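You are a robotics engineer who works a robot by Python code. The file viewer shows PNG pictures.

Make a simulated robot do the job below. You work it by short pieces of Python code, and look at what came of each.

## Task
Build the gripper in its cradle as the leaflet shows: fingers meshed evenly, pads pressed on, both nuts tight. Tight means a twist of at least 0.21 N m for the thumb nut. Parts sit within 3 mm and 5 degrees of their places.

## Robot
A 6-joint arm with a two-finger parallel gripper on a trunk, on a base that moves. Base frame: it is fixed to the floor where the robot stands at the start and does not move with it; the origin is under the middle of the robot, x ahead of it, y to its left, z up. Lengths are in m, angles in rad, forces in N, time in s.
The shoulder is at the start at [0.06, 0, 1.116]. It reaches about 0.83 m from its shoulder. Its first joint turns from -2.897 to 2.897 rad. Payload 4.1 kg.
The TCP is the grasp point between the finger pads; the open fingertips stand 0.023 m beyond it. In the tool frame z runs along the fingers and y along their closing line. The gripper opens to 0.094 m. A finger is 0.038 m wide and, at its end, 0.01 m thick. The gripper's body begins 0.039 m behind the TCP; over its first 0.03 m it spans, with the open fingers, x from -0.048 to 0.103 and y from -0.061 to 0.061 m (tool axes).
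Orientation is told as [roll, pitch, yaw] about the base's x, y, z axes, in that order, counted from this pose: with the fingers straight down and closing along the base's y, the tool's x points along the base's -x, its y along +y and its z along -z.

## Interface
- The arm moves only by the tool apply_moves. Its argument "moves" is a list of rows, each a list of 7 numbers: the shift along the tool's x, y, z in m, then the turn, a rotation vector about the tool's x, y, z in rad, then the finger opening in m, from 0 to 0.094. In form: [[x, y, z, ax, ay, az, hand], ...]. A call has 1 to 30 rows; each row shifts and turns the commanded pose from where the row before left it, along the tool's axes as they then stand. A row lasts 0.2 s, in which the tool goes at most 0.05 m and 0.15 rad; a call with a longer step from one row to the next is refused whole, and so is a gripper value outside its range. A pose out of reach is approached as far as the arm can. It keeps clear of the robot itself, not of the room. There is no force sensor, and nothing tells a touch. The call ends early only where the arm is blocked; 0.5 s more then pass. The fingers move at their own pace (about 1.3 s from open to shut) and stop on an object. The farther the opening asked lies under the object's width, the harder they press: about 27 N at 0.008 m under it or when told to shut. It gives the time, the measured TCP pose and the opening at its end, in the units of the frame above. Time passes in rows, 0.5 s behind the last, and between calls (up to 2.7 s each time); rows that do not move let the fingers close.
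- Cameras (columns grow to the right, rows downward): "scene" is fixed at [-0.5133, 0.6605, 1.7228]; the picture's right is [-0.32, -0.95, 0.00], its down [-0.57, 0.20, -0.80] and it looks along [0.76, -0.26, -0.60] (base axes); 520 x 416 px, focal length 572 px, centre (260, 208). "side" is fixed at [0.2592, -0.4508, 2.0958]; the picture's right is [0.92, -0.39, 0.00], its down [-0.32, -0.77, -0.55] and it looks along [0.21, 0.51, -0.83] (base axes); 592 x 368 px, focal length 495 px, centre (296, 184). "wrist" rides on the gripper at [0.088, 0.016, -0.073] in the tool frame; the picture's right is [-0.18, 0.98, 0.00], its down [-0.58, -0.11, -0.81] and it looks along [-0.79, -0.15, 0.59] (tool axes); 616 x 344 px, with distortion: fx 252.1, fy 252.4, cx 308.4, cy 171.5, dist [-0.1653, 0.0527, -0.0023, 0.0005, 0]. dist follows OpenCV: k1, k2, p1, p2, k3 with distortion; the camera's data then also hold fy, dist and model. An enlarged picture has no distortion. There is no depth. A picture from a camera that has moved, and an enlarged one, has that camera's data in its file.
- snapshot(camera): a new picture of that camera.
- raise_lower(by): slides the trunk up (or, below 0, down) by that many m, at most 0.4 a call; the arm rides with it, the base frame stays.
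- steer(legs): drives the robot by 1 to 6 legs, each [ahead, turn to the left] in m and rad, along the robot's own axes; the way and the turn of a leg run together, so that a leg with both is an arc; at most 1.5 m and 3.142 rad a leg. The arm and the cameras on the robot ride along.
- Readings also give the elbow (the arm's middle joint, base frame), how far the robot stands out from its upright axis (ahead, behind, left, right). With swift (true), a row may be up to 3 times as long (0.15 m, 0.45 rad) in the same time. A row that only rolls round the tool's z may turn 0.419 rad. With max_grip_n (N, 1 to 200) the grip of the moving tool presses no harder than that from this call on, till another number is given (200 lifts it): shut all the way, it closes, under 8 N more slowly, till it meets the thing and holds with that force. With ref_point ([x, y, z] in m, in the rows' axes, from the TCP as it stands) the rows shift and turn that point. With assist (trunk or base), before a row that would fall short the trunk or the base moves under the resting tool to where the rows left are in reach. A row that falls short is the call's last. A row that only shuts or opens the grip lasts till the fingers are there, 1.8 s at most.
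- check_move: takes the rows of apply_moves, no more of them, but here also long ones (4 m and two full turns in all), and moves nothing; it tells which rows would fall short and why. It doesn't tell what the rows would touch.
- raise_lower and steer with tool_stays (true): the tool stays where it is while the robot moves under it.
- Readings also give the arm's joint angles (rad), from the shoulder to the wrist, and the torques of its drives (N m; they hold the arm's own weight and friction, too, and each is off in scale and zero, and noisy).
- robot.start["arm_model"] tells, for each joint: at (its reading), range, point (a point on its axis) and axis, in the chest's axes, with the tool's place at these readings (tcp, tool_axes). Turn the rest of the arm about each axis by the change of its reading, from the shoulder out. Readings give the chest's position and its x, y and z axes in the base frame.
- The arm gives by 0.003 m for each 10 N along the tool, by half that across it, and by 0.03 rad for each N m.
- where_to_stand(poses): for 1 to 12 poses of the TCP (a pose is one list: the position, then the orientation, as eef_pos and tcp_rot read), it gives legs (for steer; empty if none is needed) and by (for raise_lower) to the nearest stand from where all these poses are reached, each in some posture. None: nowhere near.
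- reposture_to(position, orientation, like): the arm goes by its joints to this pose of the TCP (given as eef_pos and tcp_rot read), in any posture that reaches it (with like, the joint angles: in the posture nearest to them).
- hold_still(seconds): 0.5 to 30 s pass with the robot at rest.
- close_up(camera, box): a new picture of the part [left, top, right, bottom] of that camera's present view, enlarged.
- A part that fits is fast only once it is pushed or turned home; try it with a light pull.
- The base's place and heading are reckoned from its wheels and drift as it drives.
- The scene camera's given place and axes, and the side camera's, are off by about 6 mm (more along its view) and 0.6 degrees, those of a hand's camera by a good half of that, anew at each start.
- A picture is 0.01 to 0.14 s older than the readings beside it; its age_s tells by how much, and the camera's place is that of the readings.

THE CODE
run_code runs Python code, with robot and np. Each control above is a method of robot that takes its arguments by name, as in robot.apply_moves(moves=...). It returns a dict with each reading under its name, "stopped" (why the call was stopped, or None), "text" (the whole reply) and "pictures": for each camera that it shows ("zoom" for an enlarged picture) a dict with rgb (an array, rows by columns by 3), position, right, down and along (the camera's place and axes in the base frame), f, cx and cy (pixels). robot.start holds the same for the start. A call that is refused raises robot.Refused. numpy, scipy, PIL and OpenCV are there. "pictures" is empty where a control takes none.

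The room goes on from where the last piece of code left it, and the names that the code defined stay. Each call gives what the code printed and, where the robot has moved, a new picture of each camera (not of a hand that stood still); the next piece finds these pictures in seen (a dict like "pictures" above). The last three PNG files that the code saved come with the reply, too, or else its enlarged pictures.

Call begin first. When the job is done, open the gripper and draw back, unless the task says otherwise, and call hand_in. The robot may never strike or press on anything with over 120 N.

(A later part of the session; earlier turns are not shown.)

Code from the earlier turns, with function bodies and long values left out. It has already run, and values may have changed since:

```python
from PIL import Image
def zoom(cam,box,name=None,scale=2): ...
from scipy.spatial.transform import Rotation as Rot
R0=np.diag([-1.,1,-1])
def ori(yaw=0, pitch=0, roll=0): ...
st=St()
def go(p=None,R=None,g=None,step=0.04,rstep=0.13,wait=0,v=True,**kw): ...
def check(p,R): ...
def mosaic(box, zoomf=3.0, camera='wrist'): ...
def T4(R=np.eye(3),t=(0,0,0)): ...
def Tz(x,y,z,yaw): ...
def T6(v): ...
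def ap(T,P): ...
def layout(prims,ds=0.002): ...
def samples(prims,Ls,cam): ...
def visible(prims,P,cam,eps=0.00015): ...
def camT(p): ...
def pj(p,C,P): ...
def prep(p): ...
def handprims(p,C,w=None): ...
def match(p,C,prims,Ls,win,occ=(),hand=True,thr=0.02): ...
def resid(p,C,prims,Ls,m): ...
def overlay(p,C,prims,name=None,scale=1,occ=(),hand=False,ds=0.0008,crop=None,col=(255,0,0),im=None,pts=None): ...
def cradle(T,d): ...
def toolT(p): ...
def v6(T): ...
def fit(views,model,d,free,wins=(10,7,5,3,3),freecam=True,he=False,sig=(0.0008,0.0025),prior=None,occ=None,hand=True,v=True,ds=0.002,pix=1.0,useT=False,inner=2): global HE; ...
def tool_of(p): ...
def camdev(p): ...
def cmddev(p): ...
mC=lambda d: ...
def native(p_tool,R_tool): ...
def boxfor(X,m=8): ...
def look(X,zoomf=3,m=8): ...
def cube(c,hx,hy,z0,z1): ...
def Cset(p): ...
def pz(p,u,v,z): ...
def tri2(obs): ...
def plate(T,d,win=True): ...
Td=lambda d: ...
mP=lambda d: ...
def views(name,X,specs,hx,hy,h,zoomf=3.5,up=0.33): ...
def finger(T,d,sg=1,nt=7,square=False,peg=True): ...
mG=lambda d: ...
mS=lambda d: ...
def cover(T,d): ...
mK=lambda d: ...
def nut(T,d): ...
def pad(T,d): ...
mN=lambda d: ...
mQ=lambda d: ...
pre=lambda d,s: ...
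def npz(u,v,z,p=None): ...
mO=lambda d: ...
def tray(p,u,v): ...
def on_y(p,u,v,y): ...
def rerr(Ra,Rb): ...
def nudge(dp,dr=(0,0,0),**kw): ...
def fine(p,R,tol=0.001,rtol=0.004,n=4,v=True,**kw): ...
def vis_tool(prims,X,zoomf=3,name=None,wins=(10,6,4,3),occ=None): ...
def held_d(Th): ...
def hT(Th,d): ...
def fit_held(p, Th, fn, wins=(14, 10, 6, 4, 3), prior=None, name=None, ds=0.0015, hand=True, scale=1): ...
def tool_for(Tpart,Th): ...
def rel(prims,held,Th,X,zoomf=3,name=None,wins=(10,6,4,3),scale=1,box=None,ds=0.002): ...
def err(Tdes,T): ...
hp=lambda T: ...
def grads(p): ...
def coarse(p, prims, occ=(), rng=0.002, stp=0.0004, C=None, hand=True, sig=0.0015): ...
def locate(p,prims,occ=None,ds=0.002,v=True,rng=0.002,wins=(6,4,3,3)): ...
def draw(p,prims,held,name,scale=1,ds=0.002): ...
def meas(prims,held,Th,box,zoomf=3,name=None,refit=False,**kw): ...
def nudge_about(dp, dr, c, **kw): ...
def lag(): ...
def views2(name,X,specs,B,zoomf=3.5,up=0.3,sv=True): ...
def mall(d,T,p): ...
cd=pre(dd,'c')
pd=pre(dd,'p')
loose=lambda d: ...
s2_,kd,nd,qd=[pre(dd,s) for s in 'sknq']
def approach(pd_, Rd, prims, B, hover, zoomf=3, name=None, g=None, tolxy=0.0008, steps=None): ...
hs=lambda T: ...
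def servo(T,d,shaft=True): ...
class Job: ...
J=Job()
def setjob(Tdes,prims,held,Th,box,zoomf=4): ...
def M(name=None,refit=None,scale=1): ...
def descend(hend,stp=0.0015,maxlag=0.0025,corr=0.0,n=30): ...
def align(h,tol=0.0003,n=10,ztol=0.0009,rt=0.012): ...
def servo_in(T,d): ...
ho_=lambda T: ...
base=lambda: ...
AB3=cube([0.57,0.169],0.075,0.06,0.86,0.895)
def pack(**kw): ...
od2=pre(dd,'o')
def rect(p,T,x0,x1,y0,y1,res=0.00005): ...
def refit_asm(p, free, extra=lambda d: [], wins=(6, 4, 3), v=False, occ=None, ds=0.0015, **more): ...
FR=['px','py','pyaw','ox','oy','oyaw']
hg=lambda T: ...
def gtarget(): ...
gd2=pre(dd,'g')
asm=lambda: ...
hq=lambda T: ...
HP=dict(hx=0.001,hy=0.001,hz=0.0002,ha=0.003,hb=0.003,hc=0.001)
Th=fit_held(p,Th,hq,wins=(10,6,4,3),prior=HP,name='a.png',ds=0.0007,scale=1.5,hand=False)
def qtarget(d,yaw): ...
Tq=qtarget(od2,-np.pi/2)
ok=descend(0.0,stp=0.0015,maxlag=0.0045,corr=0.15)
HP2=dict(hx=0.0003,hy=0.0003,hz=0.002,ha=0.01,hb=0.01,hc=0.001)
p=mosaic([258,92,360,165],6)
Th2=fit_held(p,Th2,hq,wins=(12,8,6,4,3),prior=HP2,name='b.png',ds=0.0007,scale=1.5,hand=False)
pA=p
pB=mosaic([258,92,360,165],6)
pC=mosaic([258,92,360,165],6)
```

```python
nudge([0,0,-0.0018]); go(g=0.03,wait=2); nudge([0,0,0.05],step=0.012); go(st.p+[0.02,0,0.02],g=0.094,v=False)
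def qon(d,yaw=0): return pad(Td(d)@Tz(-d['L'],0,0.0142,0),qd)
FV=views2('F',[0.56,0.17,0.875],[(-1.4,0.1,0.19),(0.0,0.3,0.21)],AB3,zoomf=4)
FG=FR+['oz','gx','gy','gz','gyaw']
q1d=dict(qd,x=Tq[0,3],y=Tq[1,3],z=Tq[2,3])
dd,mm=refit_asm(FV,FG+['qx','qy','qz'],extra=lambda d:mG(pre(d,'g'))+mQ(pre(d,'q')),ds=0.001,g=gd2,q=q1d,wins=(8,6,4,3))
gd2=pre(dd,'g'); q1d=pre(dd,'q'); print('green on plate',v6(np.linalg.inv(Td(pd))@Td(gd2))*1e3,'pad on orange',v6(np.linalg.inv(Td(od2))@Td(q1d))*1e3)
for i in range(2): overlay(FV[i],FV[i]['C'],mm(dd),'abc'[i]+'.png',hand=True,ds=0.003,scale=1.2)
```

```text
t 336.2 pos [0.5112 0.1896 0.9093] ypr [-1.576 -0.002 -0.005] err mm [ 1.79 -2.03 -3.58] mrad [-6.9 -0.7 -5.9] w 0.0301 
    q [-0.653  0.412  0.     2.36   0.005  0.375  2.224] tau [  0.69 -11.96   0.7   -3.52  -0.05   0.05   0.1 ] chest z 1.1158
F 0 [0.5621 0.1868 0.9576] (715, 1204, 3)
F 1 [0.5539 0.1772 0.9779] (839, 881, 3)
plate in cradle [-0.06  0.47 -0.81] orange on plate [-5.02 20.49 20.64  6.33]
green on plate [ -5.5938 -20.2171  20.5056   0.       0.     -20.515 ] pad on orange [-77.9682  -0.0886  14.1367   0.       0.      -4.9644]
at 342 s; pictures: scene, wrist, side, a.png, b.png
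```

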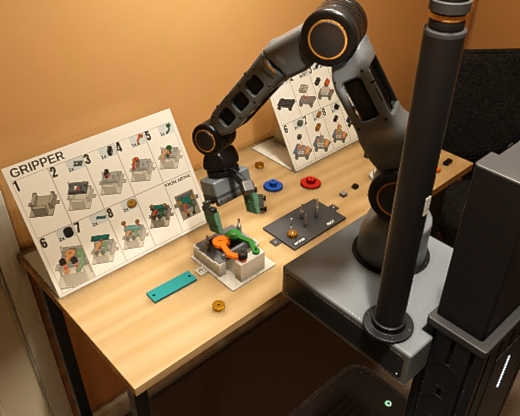

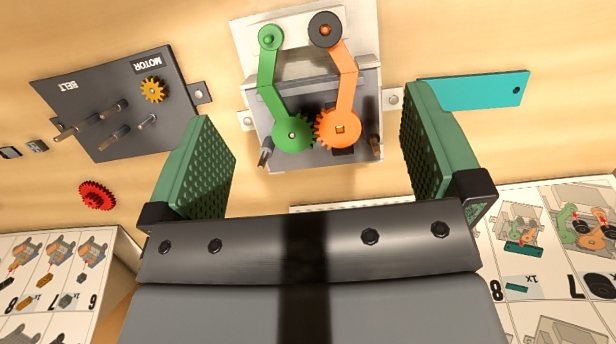

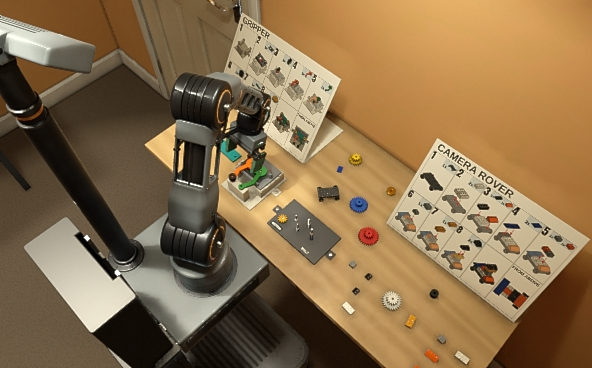

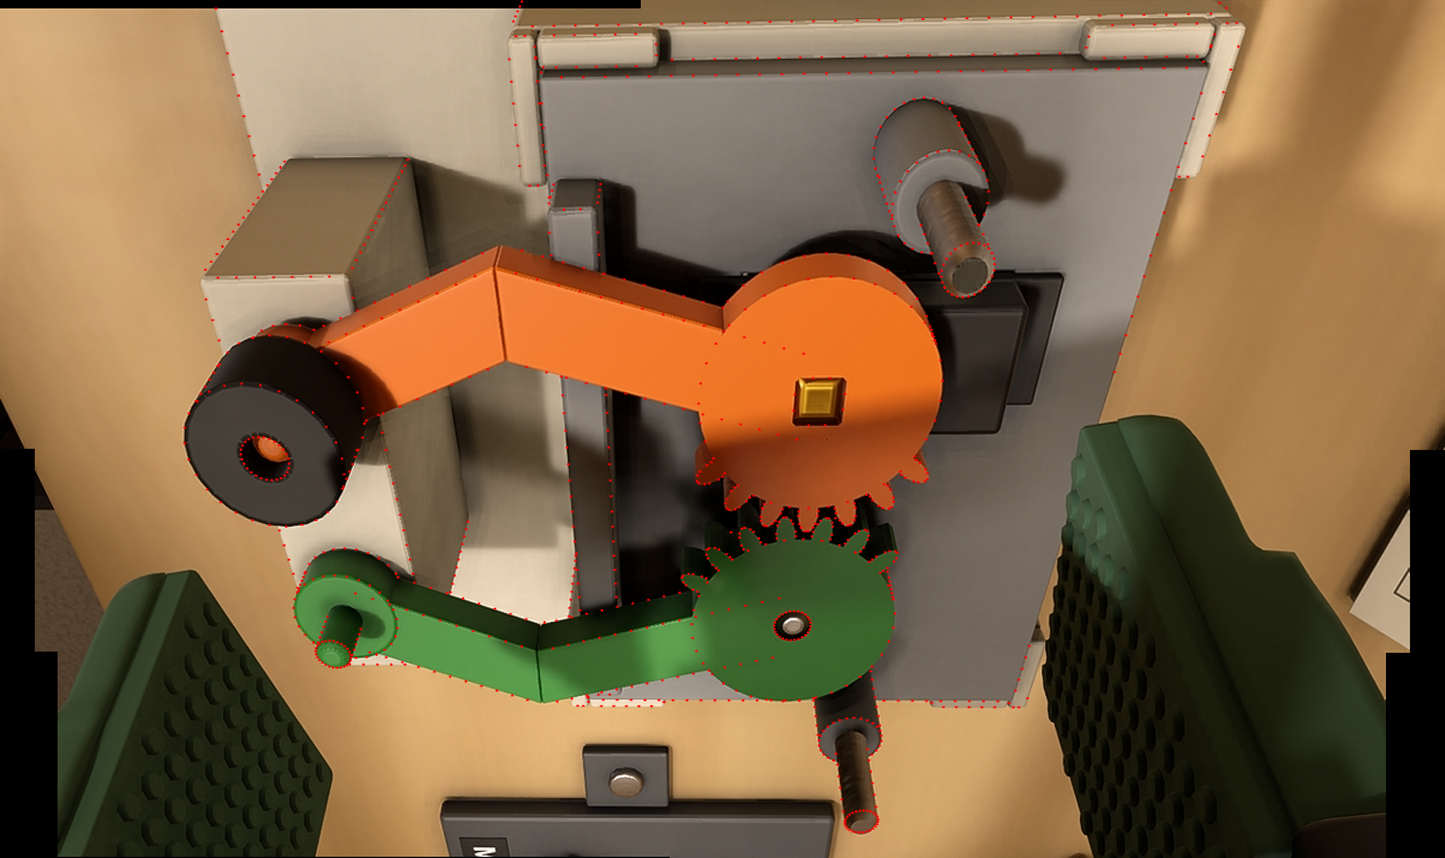

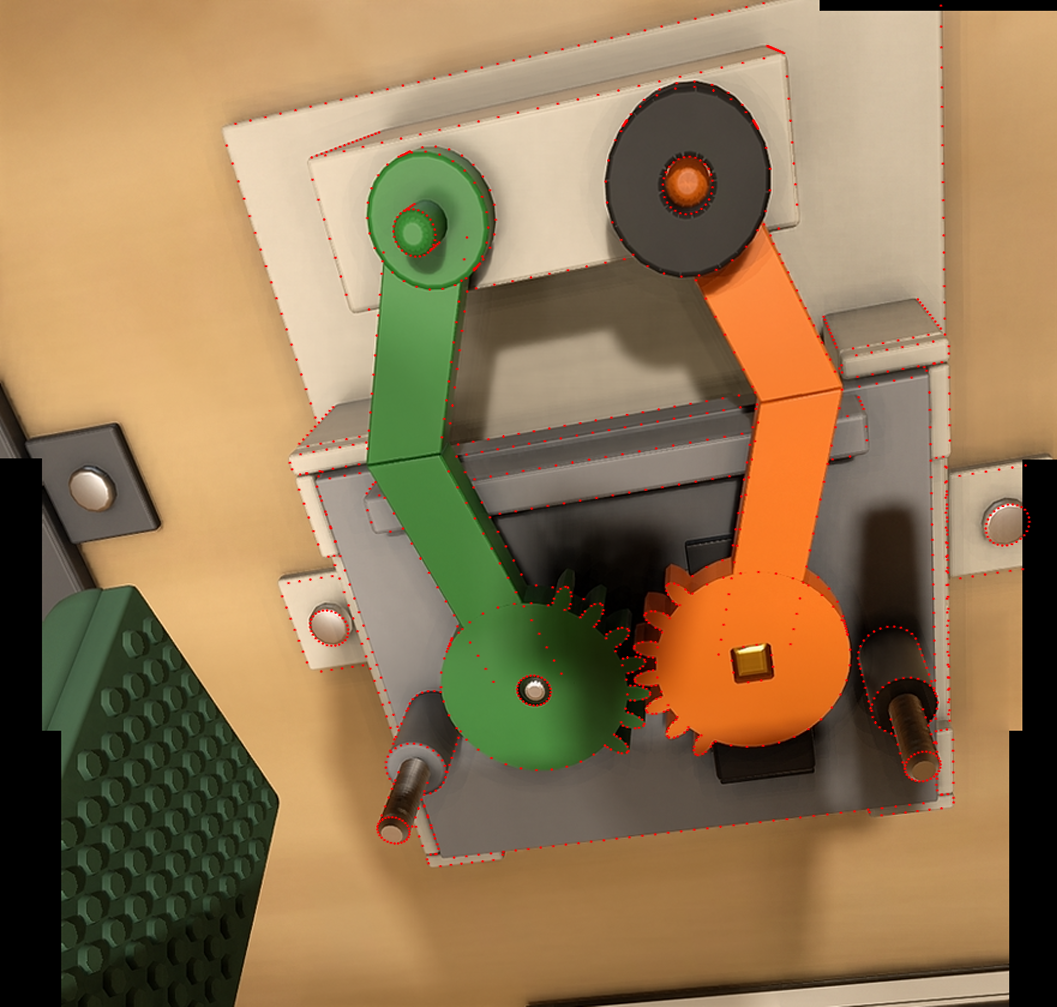

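```python
qd2=dict(qd,x=0.6606,y=-0.4408,z=0.8339)
Tt=Tz(qd2['x'],qd2['y'],qd2['z']+0.012,-0.5)@T4(R0)
go([0.58,-0.1,0.99],ori(-0.2),v=False); print(check(Tt[:3,3],Tt[:3,:3]))
go(Tt[:3,3]+[-0.02,0.01,0.10],Tt[:3,:3],g=0.04,v=False)
QB=cube([qd2['x'],qd2['y']],0.016,0.016,0.82,0.834)
q_a=look(QB,6)
fine(Tt[:3,3]+[0,0,0.03],Tt[:3,:3],step=0.02,n=1); q_b=look(QB,6)
for q in (q_a,q_b):
    Cset(q); g=coarse(q,mQ(qd2),rng=(0.003,0.003,0)); print(g)
qd2['x']+=g[0]; qd2['y']+=g[1]
qd2=fit([q_a,q_b],mQ,qd2,['x','y'],wins=(10,6,4,3),ds=0.0007)
Tt=Tz(qd2['x'],qd2['y'],qd2['z']+0.012,-0.5)@T4(R0)
setjob(Tt,mQ(qd2),lambda T:[],np.eye(4),[258,65,362,165],6)
M(); align(0.016,tol=0.001,ztol=0.002); descend(0.001,stp=0.006,maxlag=0.003,corr=0.5); align(0,tol=0.0007,ztol=0.001,n=4); M('a.png')
```

```text
every row is in reach
fine 0 left [0.53 2.81 0.3 ] [ 0.8 -2.7  1. ] cmd-off [-0.2  0.8  1.6]
[ 0.0004  0.0004 -0.    ]
[ 0.0012 -0.0012 -0.    ]
match [(215, 0.4), (216, 0.48)]
x=661.09(0.59) y=-440.84(0.59)
togo [  1.51   1.77 -28.44] mrad [ 1. -4.  2.] lag [-0.8 -2.6 -3.2] inl 81/94 dev [-0.13  0.57 -0.69] tau -22.16 -6.48 w 0.0401
togo [ -0.79   0.54 -17.85] mrad [ 1. -4.  2.] lag [-0.  -3.2 -1.3] inl 74/94 dev [-0.05  0.24  0.25] tau -21.71 -6.81 w 0.0401
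togo [ -0.79   0.32 -12.11] mrad [ 1. -3.  2.] lag [ 0.4 -3.2 -1.1] inl 79/94 dev [-0.13  0.76 -0.92] tau -21.91 -6.53 w 0.0401
togo [ 0.01 -0.39 -5.88] mrad [ 1. -4.  1.] lag [-0.  -2.7 -1.3] inl 85/94 dev [-0.61 -0.38 -0.46] tau -21.87 -6.72 w 0.0401
togo [-0.53 -1.29 -0.01] mrad [ 0. -4.  1.] lag [ 0.5 -1.6 -2. ] inl 82/93 dev [-0.67 -0.66 -0.61] tau -22.27 -6.64 w 0.0401
togo [-0.    1.07 -1.38] mrad [ 1. -3.  1.] lag [ 0.5 -2.7 -0.6] inl 85/94 dev [-0.39 -0.46 -0.55] tau -21.69 -6.94 w 0.0401
togo [ 0.93  1.2  -0.26] mrad [ 2. -3.  1.] lag [-0.4 -3.3 -1. ] inl 82/94 dev [-0.01 -0.84  0.5 ] tau -21.47 -6.55 w 0.0401
togo [0.33 0.61 0.33] mrad [ 1. -4.  1.] lag [-0.1 -3.1 -1.5] inl 83/94 dev [-0.1  -0.58 -0.62] tau -22.63 -6.21 w 0.0401
togo [0.33 0.61 0.32] mrad [ 1. -4.  1.] lag [-0.1 -3.1 -1.5] inl 85/94 dev [-0.11 -0.59 -0.61] tau -22.63 -6.21 w 0.0401
at 352 s; pictures: scene, wrist, side, a.png
```

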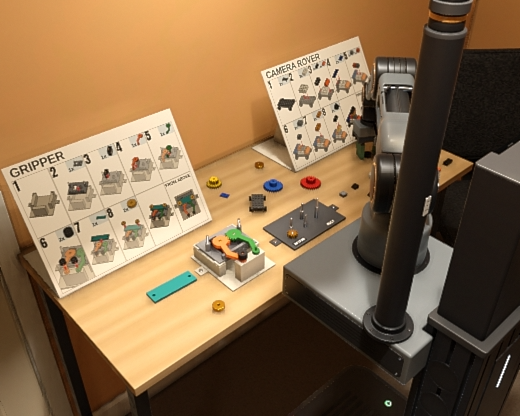

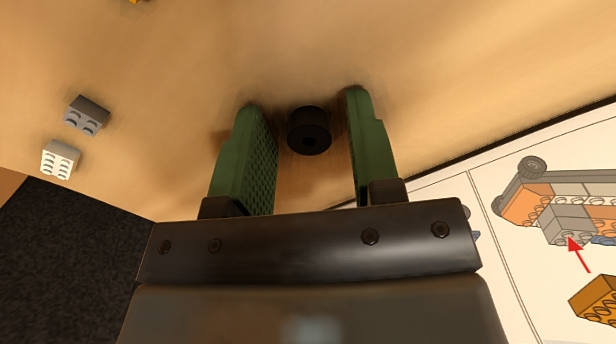

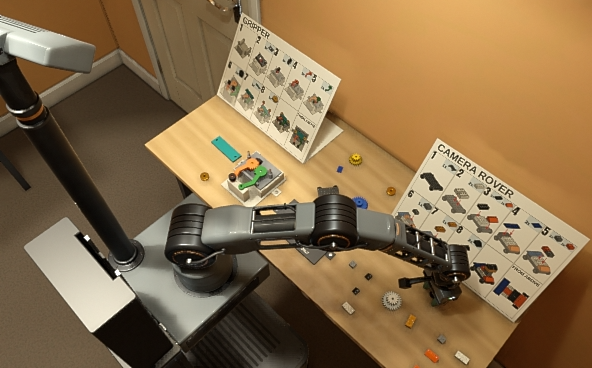

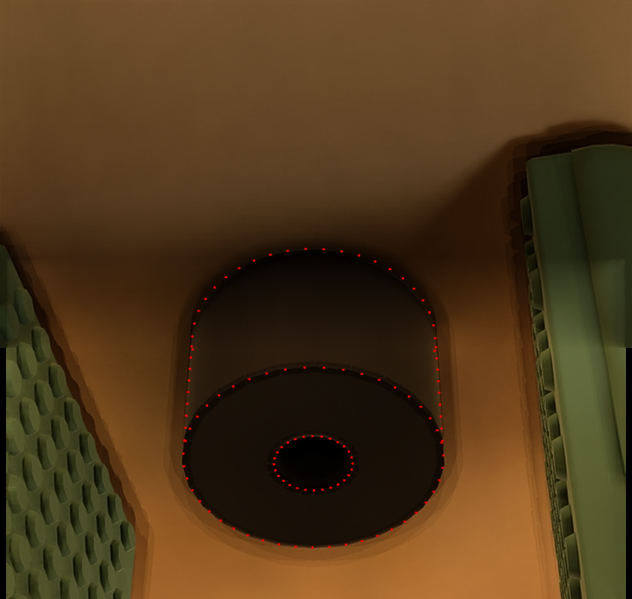

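```python
Tpre=J.Tt
go(g=0.012); go(wait=2,v=False)
Th=np.linalg.inv(Tpre)@Tz(qd2['x'],qd2['y'],qd2['z'],-0.5); print(Th[:3,3],Rot.from_matrix(R0@Th[:3,:3]).as_euler('xyz')[::-1]); Th[1,3]=-0.0002
nudge([0,0,0.004]); nudge([-0.01,0.01,0.12],step=0.02)
Tq2=qtarget(gd2,np.pi/2)
p_,R_=tool_for(Tz(0,0,0.025,0)@Tq2,Th); print(p_)
go([0.58,-0.05,0.975],ori(0.6),step=0.03,v=False); go([p_[0],p_[1],0.97],R_,step=0.025,v=False)
fine(p_,R_,step=0.015,n=2)
p=mosaic([258,92,360,165],6); Th=fit_held(p,Th,hq,wins=(10,6,4,3),prior=dict(HP,hz=0.0004),name='b.png',ds=0.0007,scale=1.5,hand=False)
setjob(Tq2,asm()+mQ(q1d),hq,Th,[110,0,400,190],3); J.pt=np.array([0,0,-0.0142])
M(); ok=align(0.0140,tol=0.0004,rt=0.009,n=8); print(ok); M('a.png',scale=1.3)
```

```text
t 353.4 pos [ 0.6611 -0.4411  0.8465] ypr [-0.501 -0.003 -0.002] err mm [ 0.25 -2.82 -0.62] mrad [-3.2  1.8 -1. ] w 0.0206 
    q [ 0.836  1.194  0.     1.026 -0.003  0.92  -0.333] tau [  0.86 -22.03   0.17  -6.51  -0.04   0.05   0.09] chest z 1.1158
[-0.      0.0007  0.0117] [ 0.0009 -0.0027  0.0029]
[0.5096 0.1514 0.9349]
fine 1 left [-0.85  2.28 -0.75] [-6.7 -5.9 -7.1] cmd-off [0.2 2.4 2.6]
match [(158, 0.53)]
hx=0.67(0.15) hy=-0.04(0.05) hz=0.02(0.16) ha=0.34(2.54) hb=-2.19(2.32) hc=0.00(1.00)
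in hand [-0.7039 -0.2398 11.6499] ypr [ 0.0009 -0.0049  0.0032]
togo [ -0.02  -0.54 -24.57] mrad [-9. -5. -6.] lag [-0.1 -2.8 -3.1] inl 1003/1150 dev [-0.55  0.62 -1.07] tau -10.56 -3.88 w 0.0206
togo [ -0.59  -0.14 -13.51] mrad [ 3. -3. -5.] lag [ 0.5 -2.5 -3.6] inl 925/1092 dev [ 0.2   0.28 -0.6 ] tau -10.91 -3.15 w 0.0206
togo [ -0.27  -0.27 -13.62] mrad [ 3. -3. -5.] lag [ 0.8 -2.2 -4. ] inl 924/1097 dev [ 0.14  0.37 -0.47] tau -11.3 -3.84 w 0.0206
True
togo [ -0.27  -0.27 -13.63] mrad [ 3. -3. -5.] lag [ 0.8 -2.2 -4. ] inl 924/1097 dev [ 0.14  0.37 -0.47] tau -11.3 -3.84 w 0.0206
at 365 s; pictures: scene, wrist, side, b.png, a.png
```

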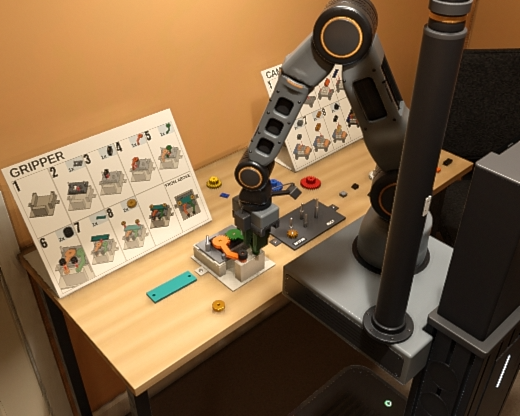

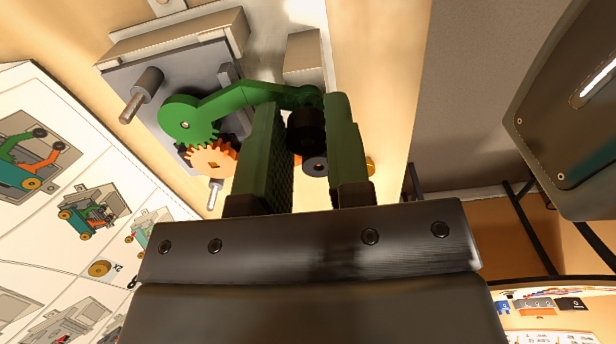

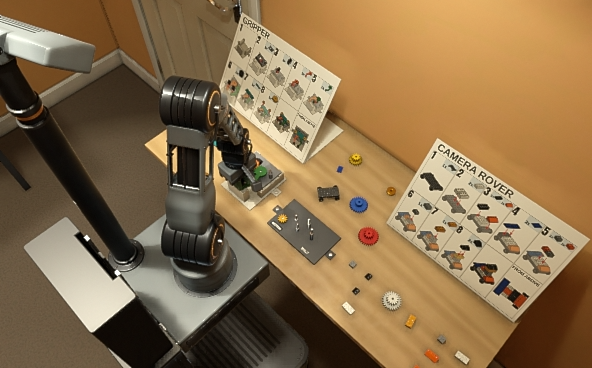

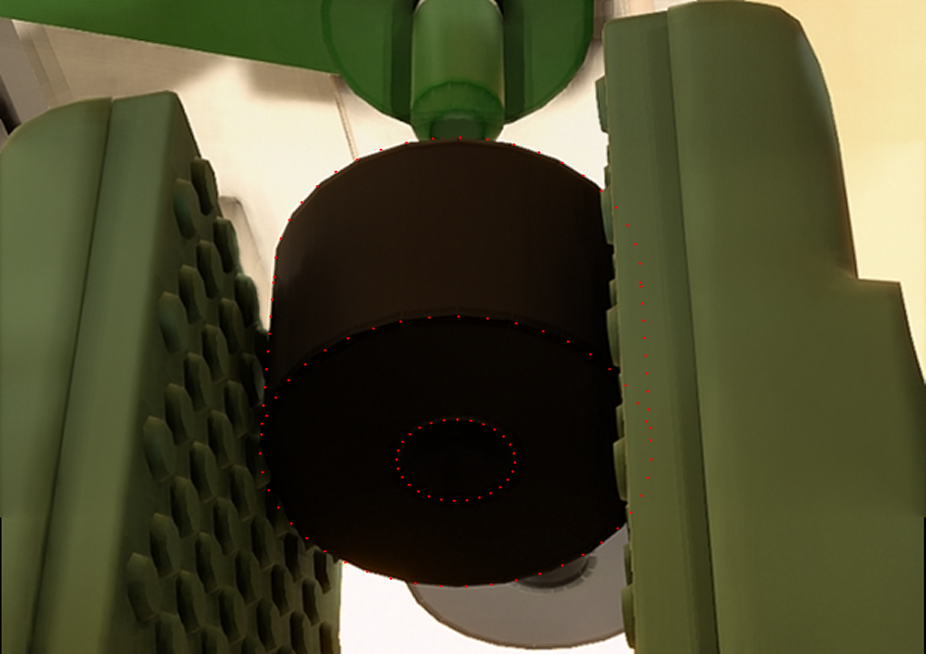

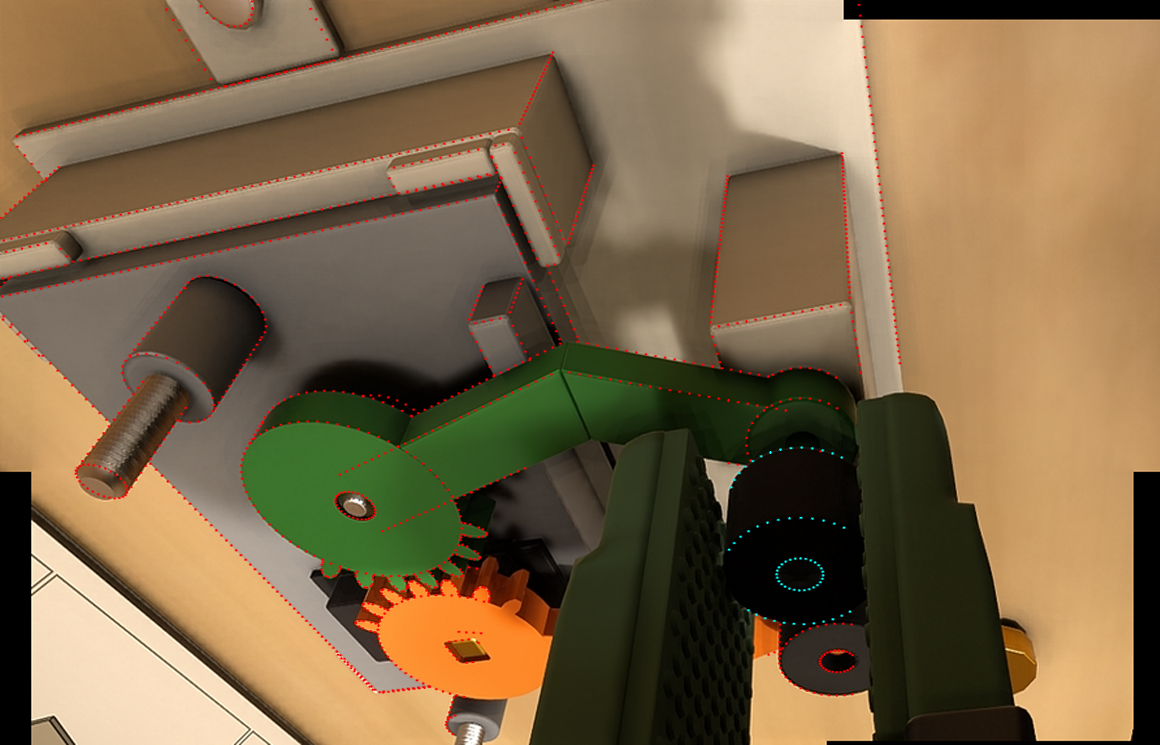

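```python
J.box=[135,10,370,140]; J.zoomf=2.6
lg0=J.lag[2]
ok=descend(0.0,stp=0.0017,maxlag=0.004,corr=0.2); print(ok)
p0_=mosaic([258,92,360,165],6)
if J.e[2]>-0.002:
    for k in range(6):
        nudge([0,0,-0.0015]); M()
        if J.lag[2]-lg0>0.0063: break
    go(wait=3,v=False); M('a.png'); pA=mosaic([258,92,360,165],6)
    nudge([0,0,J.lag[2]-lg0],step=0.003); M()
    nudge([0,0,0.002]); M(); pC=mosaic([258,92,360,165],6)
    Image.fromarray(np.hstack([q['rgb'][:420,120:480] for q in (p0_,pA,pC)])).resize((1620,630),Image.LANCZOS).save('b.png')
```

```text
togo [ -0.27  -0.39 -12.59] mrad [ 4. -4. -5.] lag [ 0.8 -2.  -3.3] inl 589/678 dev [-0.43  0.67 -0.14] tau -10.52 -3.76 w 0.0206
togo [ -0.37  -0.61 -11.4 ] mrad [ 4. -4. -5.] lag [ 1.  -1.7 -2.8] inl 572/671 dev [-0.63 -0.12  0.41] tau -10.59 -3.87 w 0.0206
togo [ -0.35  -0.78 -10.22] mrad [ 4. -3. -4.] lag [ 1.  -1.4 -2.3] inl 562/654 dev [ 1.17  0.9  -0.05] tau -10.58 -3.72 w 0.0206
togo [ 0.2  -0.35 -8.71] mrad [ 5. -4. -5.] lag [ 0.6 -1.7 -2.1] inl 537/629 dev [0.25 0.4  0.28] tau -11.3 -3.0 w 0.0206
togo [-0.77 -0.24 -5.95] mrad [ 5. -5. -4.] lag [ 1.5 -1.7 -3.1] inl 516/612 dev [0.1  0.45 0.22] tau -10.9 -3.81 w 0.0206
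togo [-0.2   0.17 -4.68] mrad [ 5. -4. -3.] lag [ 1.1 -2.1 -2.7] inl 491/598 dev [ 0.01 -0.13 -0.47] tau -10.55 -3.84 w 0.0206
togo [-0.26 -0.08 -2.94] mrad [ 5. -4. -4.] lag [ 1.2 -1.9 -2.7] inl 495/580 dev [ 0.09 -0.08 -0.9 ] tau -10.9 -3.31 w 0.0206
togo [-0.27 -0.22 -0.58] mrad [ 5. -4. -4.] lag [ 1.3 -1.7 -3.4] inl 466/552 dev [ 0.55 -0.34 -1.02] tau -11.19 -3.67 w 0.0206
togo [ 0.17  0.44 -0.16] mrad [ 4. -2. -3.] lag [ 0.8 -2.3 -2.9] inl 422/548 dev [-0.12  0.51 -0.17] tau -10.9 -2.51 w 0.0206
True
togo [ 0.26  0.24 -0.21] mrad [ 4. -1. -2.] lag [ 0.7 -2.1 -1.4] inl 425/548 dev [-0.05 -0.06 -0.28] tau -8.42 -2.33 w 0.0206
togo [ 0.26  0.19 -0.16] mrad [ 3. -1. -2.] lag [ 0.7 -2.1  0.1] inl 420/548 dev [-0.06 -0.07 -0.34] tau -7.54 -1.81 w 0.0206
togo [ 0.29  0.12 -0.13] mrad [ 4. -1. -2.] lag [ 0.6 -2.   1.5] inl 413/547 dev [-0.03 -0.07 -0.32] tau -6.64 -1.66 w 0.0206
togo [0.34 0.02 0.02] mrad [ 3. -0. -2.] lag [ 0.6 -1.9  2.9] inl 413/546 dev [-0.12  0.79  0.93] tau -5.17 -1.26 w 0.0206
togo [ 0.33 -0.17  0.06] mrad [ 2. -1. -1.] lag [ 0.6 -1.8  2.8] inl 389/546 dev [-0.13  0.74  0.88] tau -6.0 -0.83 w 0.0206
togo [ 0.49 -0.28 -1.06] mrad [ 4. -3. -1.] lag [ 0.5 -1.6 -2.8] inl 373/552 dev [ 0.96 -0.37  0.15] tau -10.57 -3.18 w 0.0206
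togo [ 0.52  0.32 -2.52] mrad [ 3. -2. -3.] lag [ 0.5 -2.2 -3.4] inl 386/567 dev [0.75 0.05 0.59] tau -10.91 -2.48 w 0.0206
at 374 s; pictures: scene, wrist, side, a.png, b.png
```

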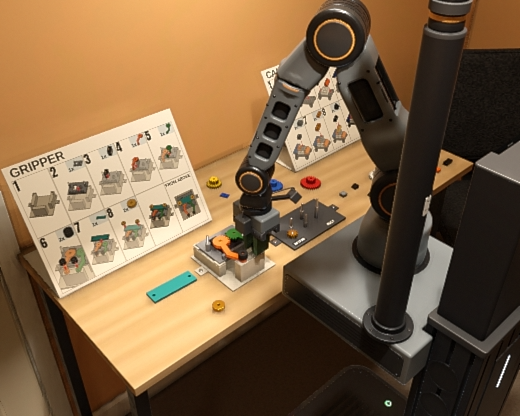

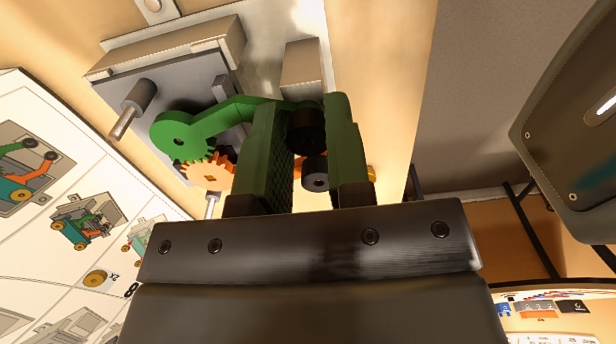

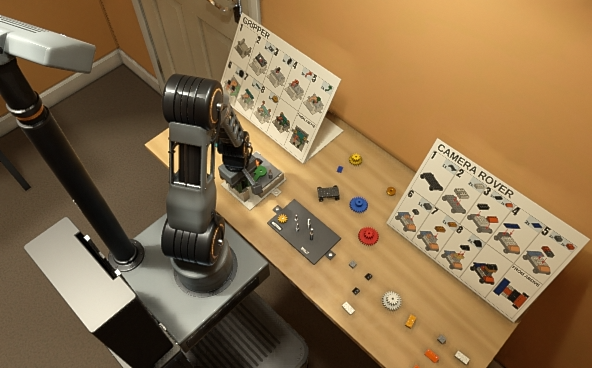

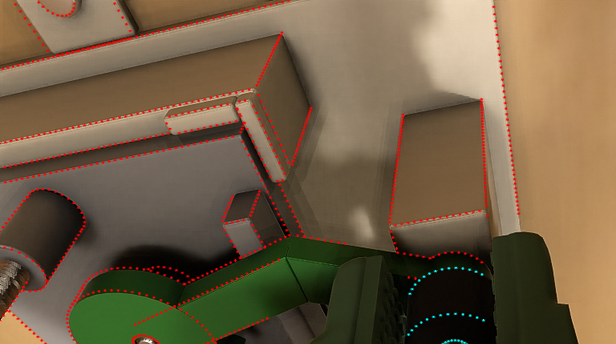

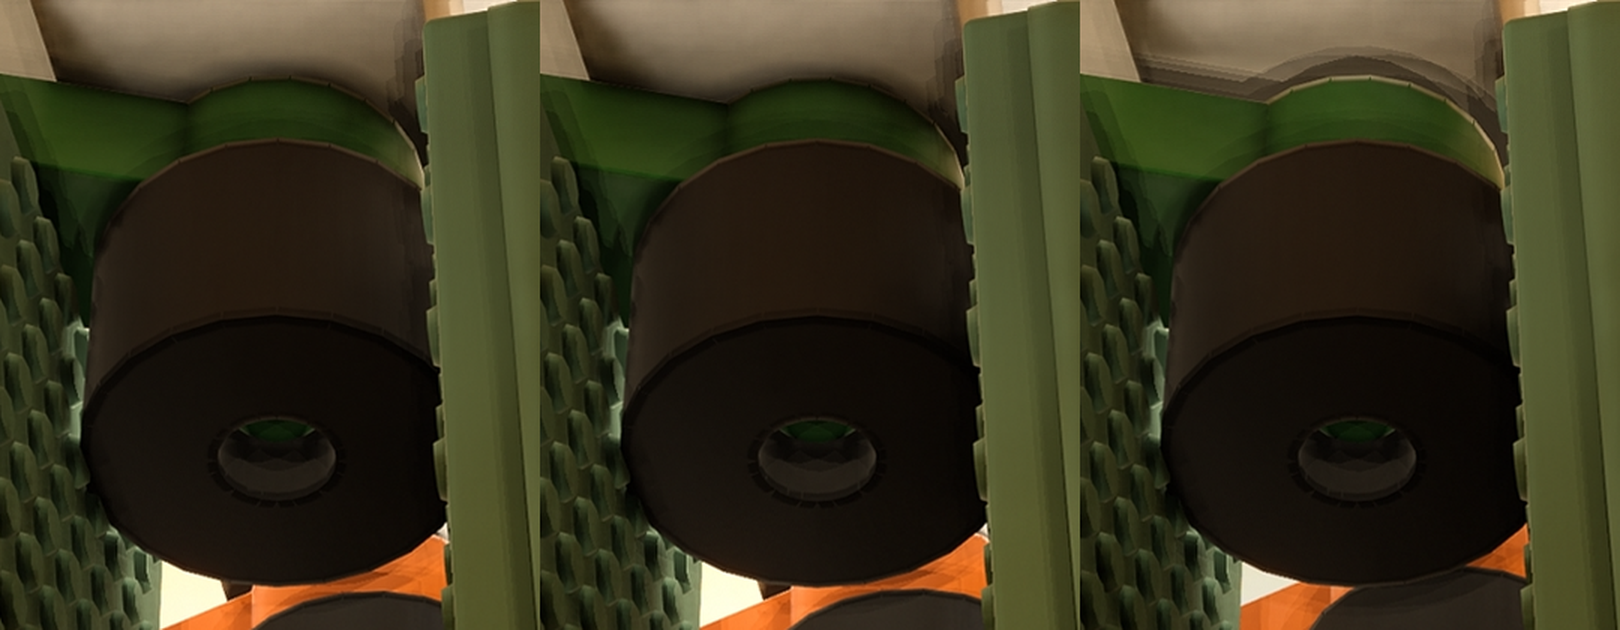

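```python
nudge([0,0,-0.0027],step=0.0014); M(); go(g=0.03,wait=2); nudge([0,0,0.05],step=0.012); go(st.p+[0.02,0,0.02],g=0.094,v=False)
GV2=views2('G',[0.56,0.17,0.875],[(1.4,0.1,0.19),(0.0,0.3,0.21),(-1.4,0.1,0.19)],AB3,zoomf=4)
q2d=dict(qd,x=Tq2[0,3],y=Tq2[1,3],z=Tq2[2,3])
dd,mm=refit_asm(GV2,FG+['qx','qy','qz','rx','ry','rz'],extra=lambda d:mG(pre(d,'g'))+mQ(pre(d,'q'))+mQ(pre(d,'r')),ds=0.001,g=gd2,q=q1d,r=q2d,wins=(8,6,4,3))
gd2=pre(dd,'g'); q1d=pre(dd,'q'); q2d=pre(dd,'r'); print('green on plate',v6(np.linalg.inv(Td(pd))@Td(gd2))*1e3,'pad on orange',v6(np.linalg.inv(Td(od2))@Td(q1d))*1e3,'pad on green',v6(np.linalg.inv(Td(gd2))@Td(q2d))*1e3)
for i in range(2): overlay(GV2[i],GV2[i]['C'],mm(dd),'abc'[i]+'.png',hand=True,ds=0.003,scale=1.2)
```

```text
togo [ 0.38  0.33 -0.36] mrad [ 4. -4. -3.] lag [ 0.6 -2.2 -2.8] inl 412/547 dev [ 0.38  0.38 -0.17] tau -10.77 -3.11 w 0.0206
 t 375.8 pos [0.5093 0.1506 0.9107] ypr [ 1.576  0.01  -0.001] err mm [ 0.62 -2.13 -2.32] mrad [-7.4  1.7  2. ] w 0.03 
    q [-0.552  0.37   0.     2.442 -0.026  0.337 -1.   ] tau [  1.14 -10.99   0.33  -3.36  -0.07   0.08   0.08] chest z 1.1158
G 0 [0.5524 0.1549 0.9576] (794, 1159, 3)
G 1 [0.5539 0.1772 0.9779] (839, 881, 3)
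G 2 [0.5621 0.1868 0.9576] (715, 1204, 3)
plate in cradle [-0.46  0.54 -0.58] orange on plate [-5.07 20.45 20.64  4.74]
green on plate [ -5.695  -19.9238  20.6712   0.       0.      -9.3576] pad on orange [-77.9528  -0.0283  14.271    0.       0.      -3.6038] pad on green [-77.9543  -0.0799  14.2495   0.       0.      10.4929]
at 384 s; pictures: scene, wrist, side, a.png, b.png
```

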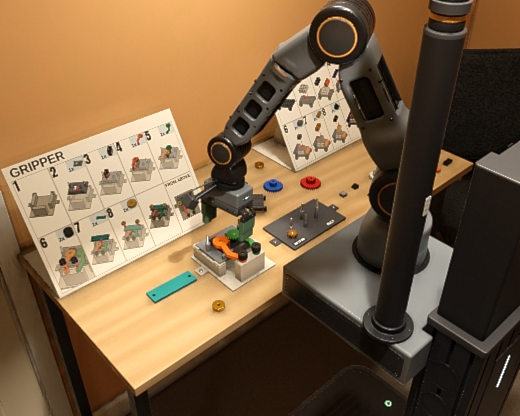

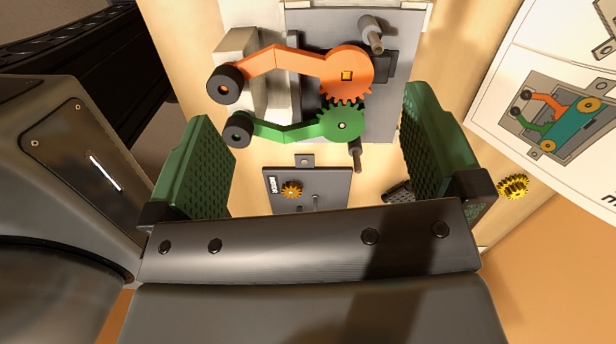

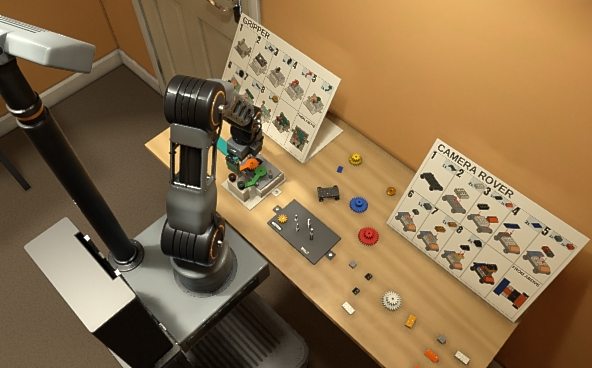

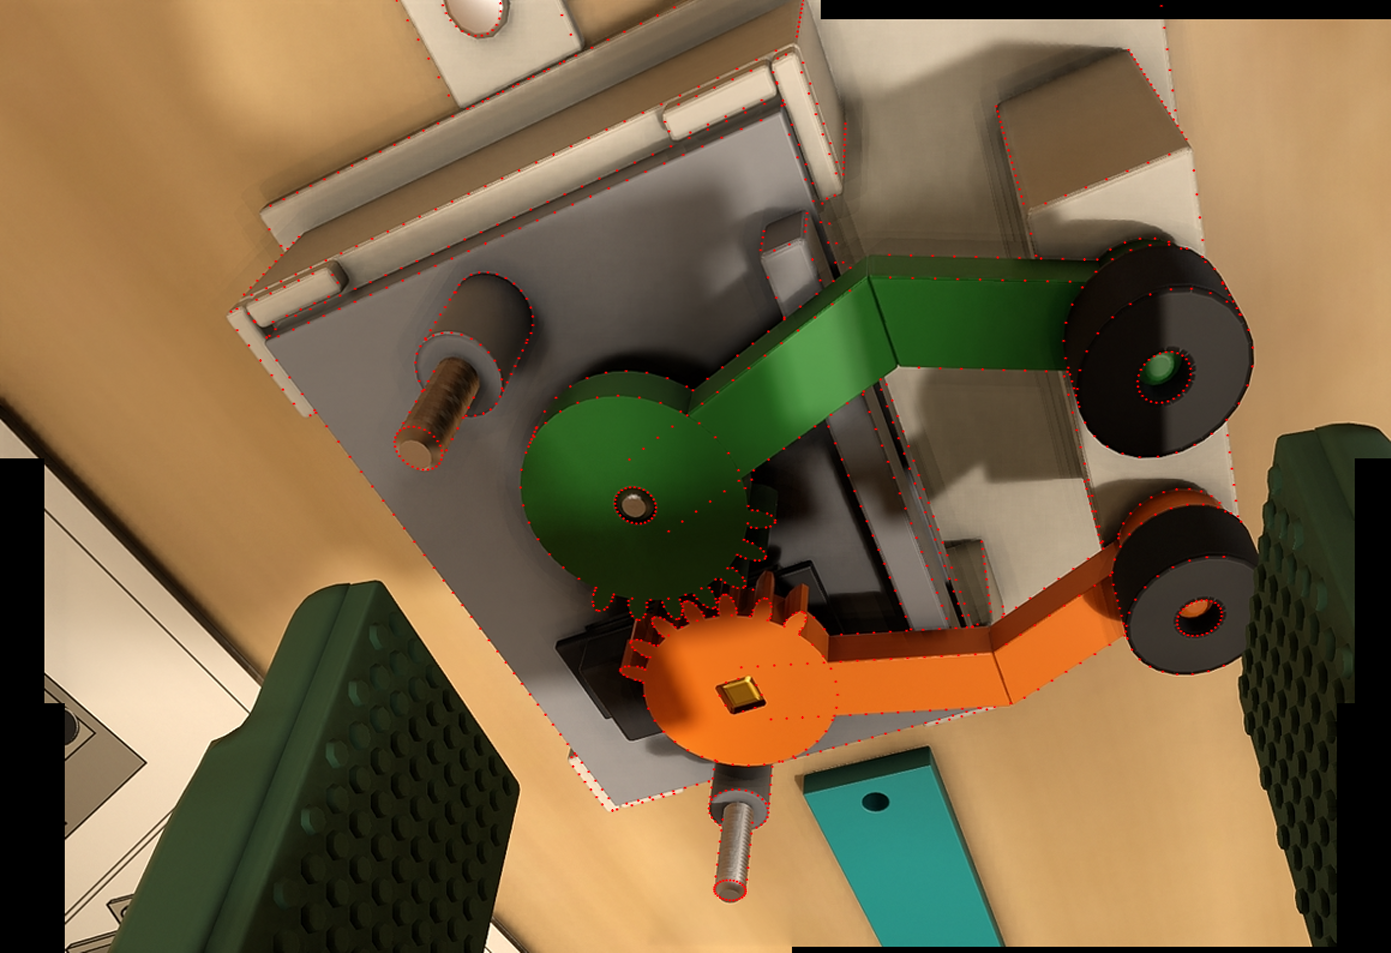

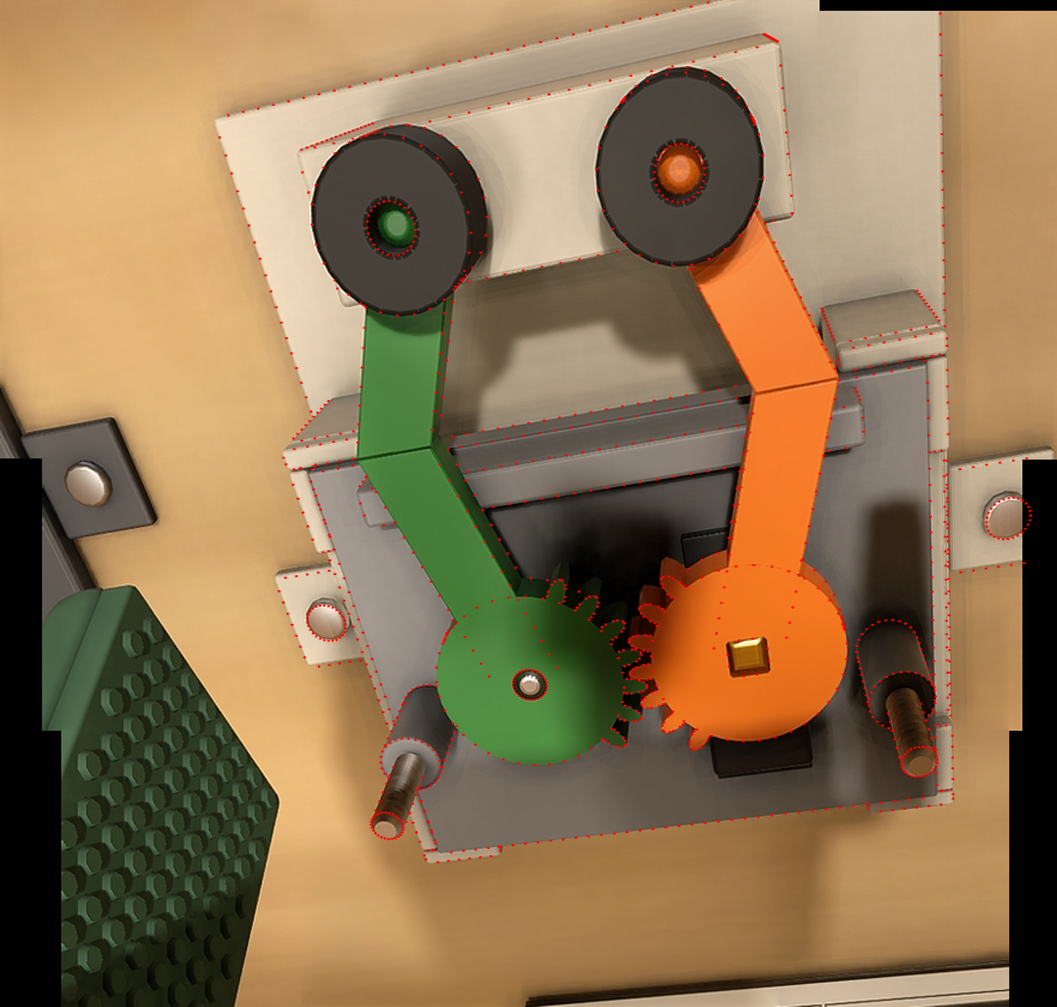

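```python
asm2=lambda: asm()+mQ(q1d)+mQ(q2d)
kd['t']=0.0077
Tt=Td(kd)@Tz(0,0,0.0168,-np.pi/2)@T4(R0)
go(Tt[:3,3]+[0,0,0.12],Tt[:3,:3],g=0.05,v=False)
fine(Tt[:3,3]+[0,0,0.025],Tt[:3,:3],step=0.02,n=1)
setjob(Tt,asm2()+mK(kd),lambda T:[],np.eye(4),[215,0,420,215],3)
M(); align(0.014,tol=0.001,ztol=0.002); descend(0.001,stp=0.006,maxlag=0.003,corr=0.5); align(0,tol=0.0007,ztol=0.0007,n=4); M('a.png')
```

```text
fine 0 left [0.91 0.94 0.3 ] [-1.1 -3.   1.2] cmd-off [-1.5  2.2  3. ]
togo [ -0.41   0.48 -23.99] mrad [ 0. -3. -0.] lag [ 1.9 -2.6 -4. ] inl 325/365 dev [0.5  0.46 0.15] tau -17.37 -4.91 w 0.0499
togo [ -0.33   0.12 -12.08] mrad [ 2. -4.  0.] lag [ 2.3 -2.8 -5.9] inl 330/383 dev [-0.01  0.76 -0.86] tau -17.93 -4.78 w 0.0499
togo [ 1.27  0.29 -6.26] mrad [ 2. -5.  0.] lag [ 0.8 -3.  -5.7] inl 298/333 dev [0.24 0.6  0.09] tau -18.64 -4.55 w 0.0499
togo [-0.4  -0.09 -1.6 ] mrad [ 2. -4.  0.] lag [ 1.9 -2.7 -4.8] inl 279/303 dev [ 0.24  1.08 -0.98] tau -18.27 -4.75 w 0.0499
togo [-0.26 -0.08 -0.75] mrad [ 2. -4.  0.] lag [ 1.9 -2.7 -4.8] inl 279/299 dev [ 0.36  0.44 -0.77] tau -17.97 -4.84 w 0.0499
togo [0.42 0.52 0.4 ] mrad [ 2. -4.  0.] lag [ 1.5 -3.2 -5.2] inl 277/297 dev [0.51 0.71 0.53] tau -17.73 -4.55 w 0.0499
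togo [0.41 0.53 0.4 ] mrad [ 2. -4.  0.] lag [ 1.5 -3.2 -5.2] inl 277/297 dev [0.51 0.71 0.53] tau -17.73 -4.55 w 0.0499
at 390 s; pictures: scene, wrist, side, a.png
```

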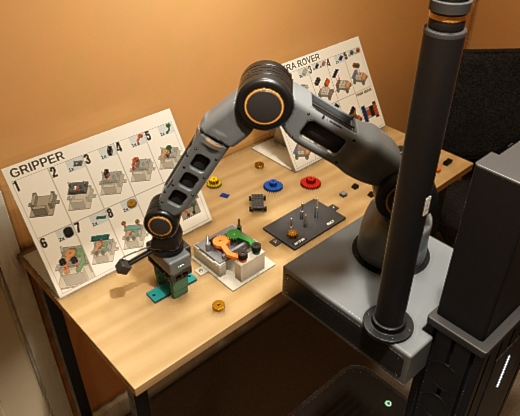

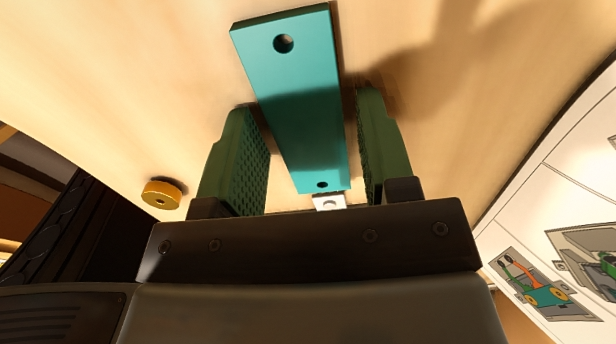

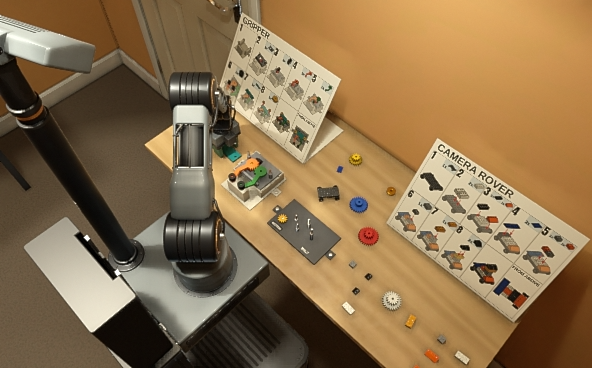

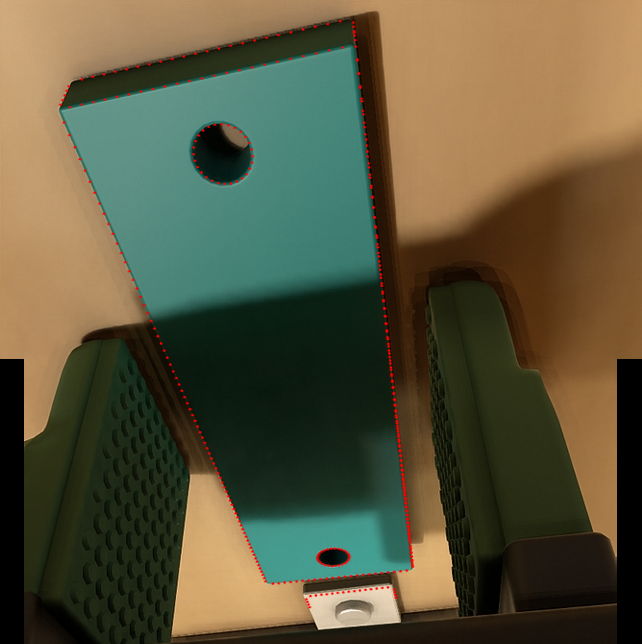

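```python
Tpre=J.Tt
go(g=0.026); go(wait=2,v=False)
hk=lambda T: cover(T,kd)
Th=np.linalg.inv(Tpre)@Td(kd); print(Th[:3,3],Rot.from_matrix(R0@Th[:3,:3]).as_euler('xyz')[::-1]); Th[1,3]=-0.0002
nudge([0,0,0.004]); nudge([0,0,0.11],step=0.02)
p=mosaic([225,0,360,205],4.5); Th=fit_held(p,Th,hk,wins=(10,6,4,3),prior=dict(hx=0.001,hy=0.001,hz=0.0004,ha=0.005,hb=0.005,hc=0.01),name='b.png',ds=0.001)
Tk=Td(pd)@Tz(pd['sx'],0,pd['qz']+kd['t']+0.0001,0)
p_,R_=tool_for(Tz(0,0,0.034,0)@Tk,Th); print(p_)
go([p_[0],p_[1],0.965],R_,step=0.025,v=False); fine(p_,R_,step=0.015,n=2)
setjob(Tk,asm2(),hk,Th,[130,0,420,190],3); J.pt=np.array([0,0,-0.0077])
M(); ok=align(0.0238,tol=0.0004,rt=0.007,n=8); print(ok); M('a.png',scale=1.3)
```

```text
t 391.0 pos [0.5944 0.3256 0.8441] ypr [-1.608  0.001 -0.003] err mm [ 1.05 -3.57 -4.77] mrad [-8.   3.  -1.2] w 0.035 
    q [-0.775  0.864  0.     1.737  0.007  0.543  2.375] tau [  0.93 -18.35   0.5   -4.51  -0.16   0.06   0.12] chest z 1.1152
[0.0006 0.0005 0.0164] [ 1.5712 -0.0036  0.0018]
match [(308, 0.26)]
hx=0.12(0.03) hy=-0.15(0.04) hz=0.05(0.06) ha=-0.07(0.93) hb=-0.55(2.88) hc=-3.06(0.63)
in hand [ 0.4237 -0.0774 16.3443] ypr [ 1.5682 -0.0042  0.0018]
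[0.6007 0.1695 0.943 ]
fine 1 left [0.74 2.38 2.15] [ 0.2  3.2 -7.3] cmd-off [-0.5  1.1  2.4]
togo [  0.67   1.41 -31.78] mrad [ 1.  4. -5.] lag [-0.3 -2.5 -4.6] inl 465/558 dev [-0.03  1.05  0.18] tau -13.97 -4.85 w 0.035
togo [  0.55  -2.16 -24.18] mrad [ 1.  2. -5.] lag [-0.8 -0.3 -4.2] inl 476/571 dev [0.09 0.45 0.2 ] tau -14.2 -4.49 w 0.035
togo [ -0.36   1.48 -24.21] mrad [-0.  3. -5.] lag [-0.5 -1.8 -3.8] inl 461/564 dev [0.1  0.44 0.05] tau -14.3 -4.39 w 0.035
togo [ -0.97   0.44 -23.98] mrad [ 1.  3. -5.] lag [ 0.3 -1.5 -3.8] inl 467/577 dev [1.   0.28 0.15] tau -13.57 -4.7 w 0.035
togo [ -0.98   0.38 -23.97] mrad [ 1.  3. -6.] lag [ 0.7 -1.6 -3.8] inl 472/576 dev [1.04 0.3  0.1 ] tau -13.76 -4.48 w 0.035
togo [ -0.98   0.4  -24.02] mrad [ 1.  3. -6.] lag [ 0.9 -1.7 -3.7] inl 466/576 dev [1.06 0.32 0.11] tau -14.01 -4.67 w 0.035
togo [ -0.99   0.41 -24.03] mrad [ 1.  3. -5.] lag [ 1.3 -1.7 -3.7] inl 467/577 dev [1.07 0.32 0.11] tau -14.03 -4.71 w 0.035
togo [ -0.24  -0.35 -23.83] mrad [ 0.  3. -5.] lag [ 0.8 -1.3 -3.7] inl 469/572 dev [-0.28  0.47 -0.95] tau -13.94 -4.72 w 0.035
True
togo [ -0.25  -0.35 -23.83] mrad [ 1.  3. -5.] lag [ 0.8 -1.3 -3.7] inl 470/572 dev [-0.27  0.48 -0.95] tau -13.94 -4.72 w 0.035
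at 401 s; pictures: scene, wrist, side, b.png, a.png
```

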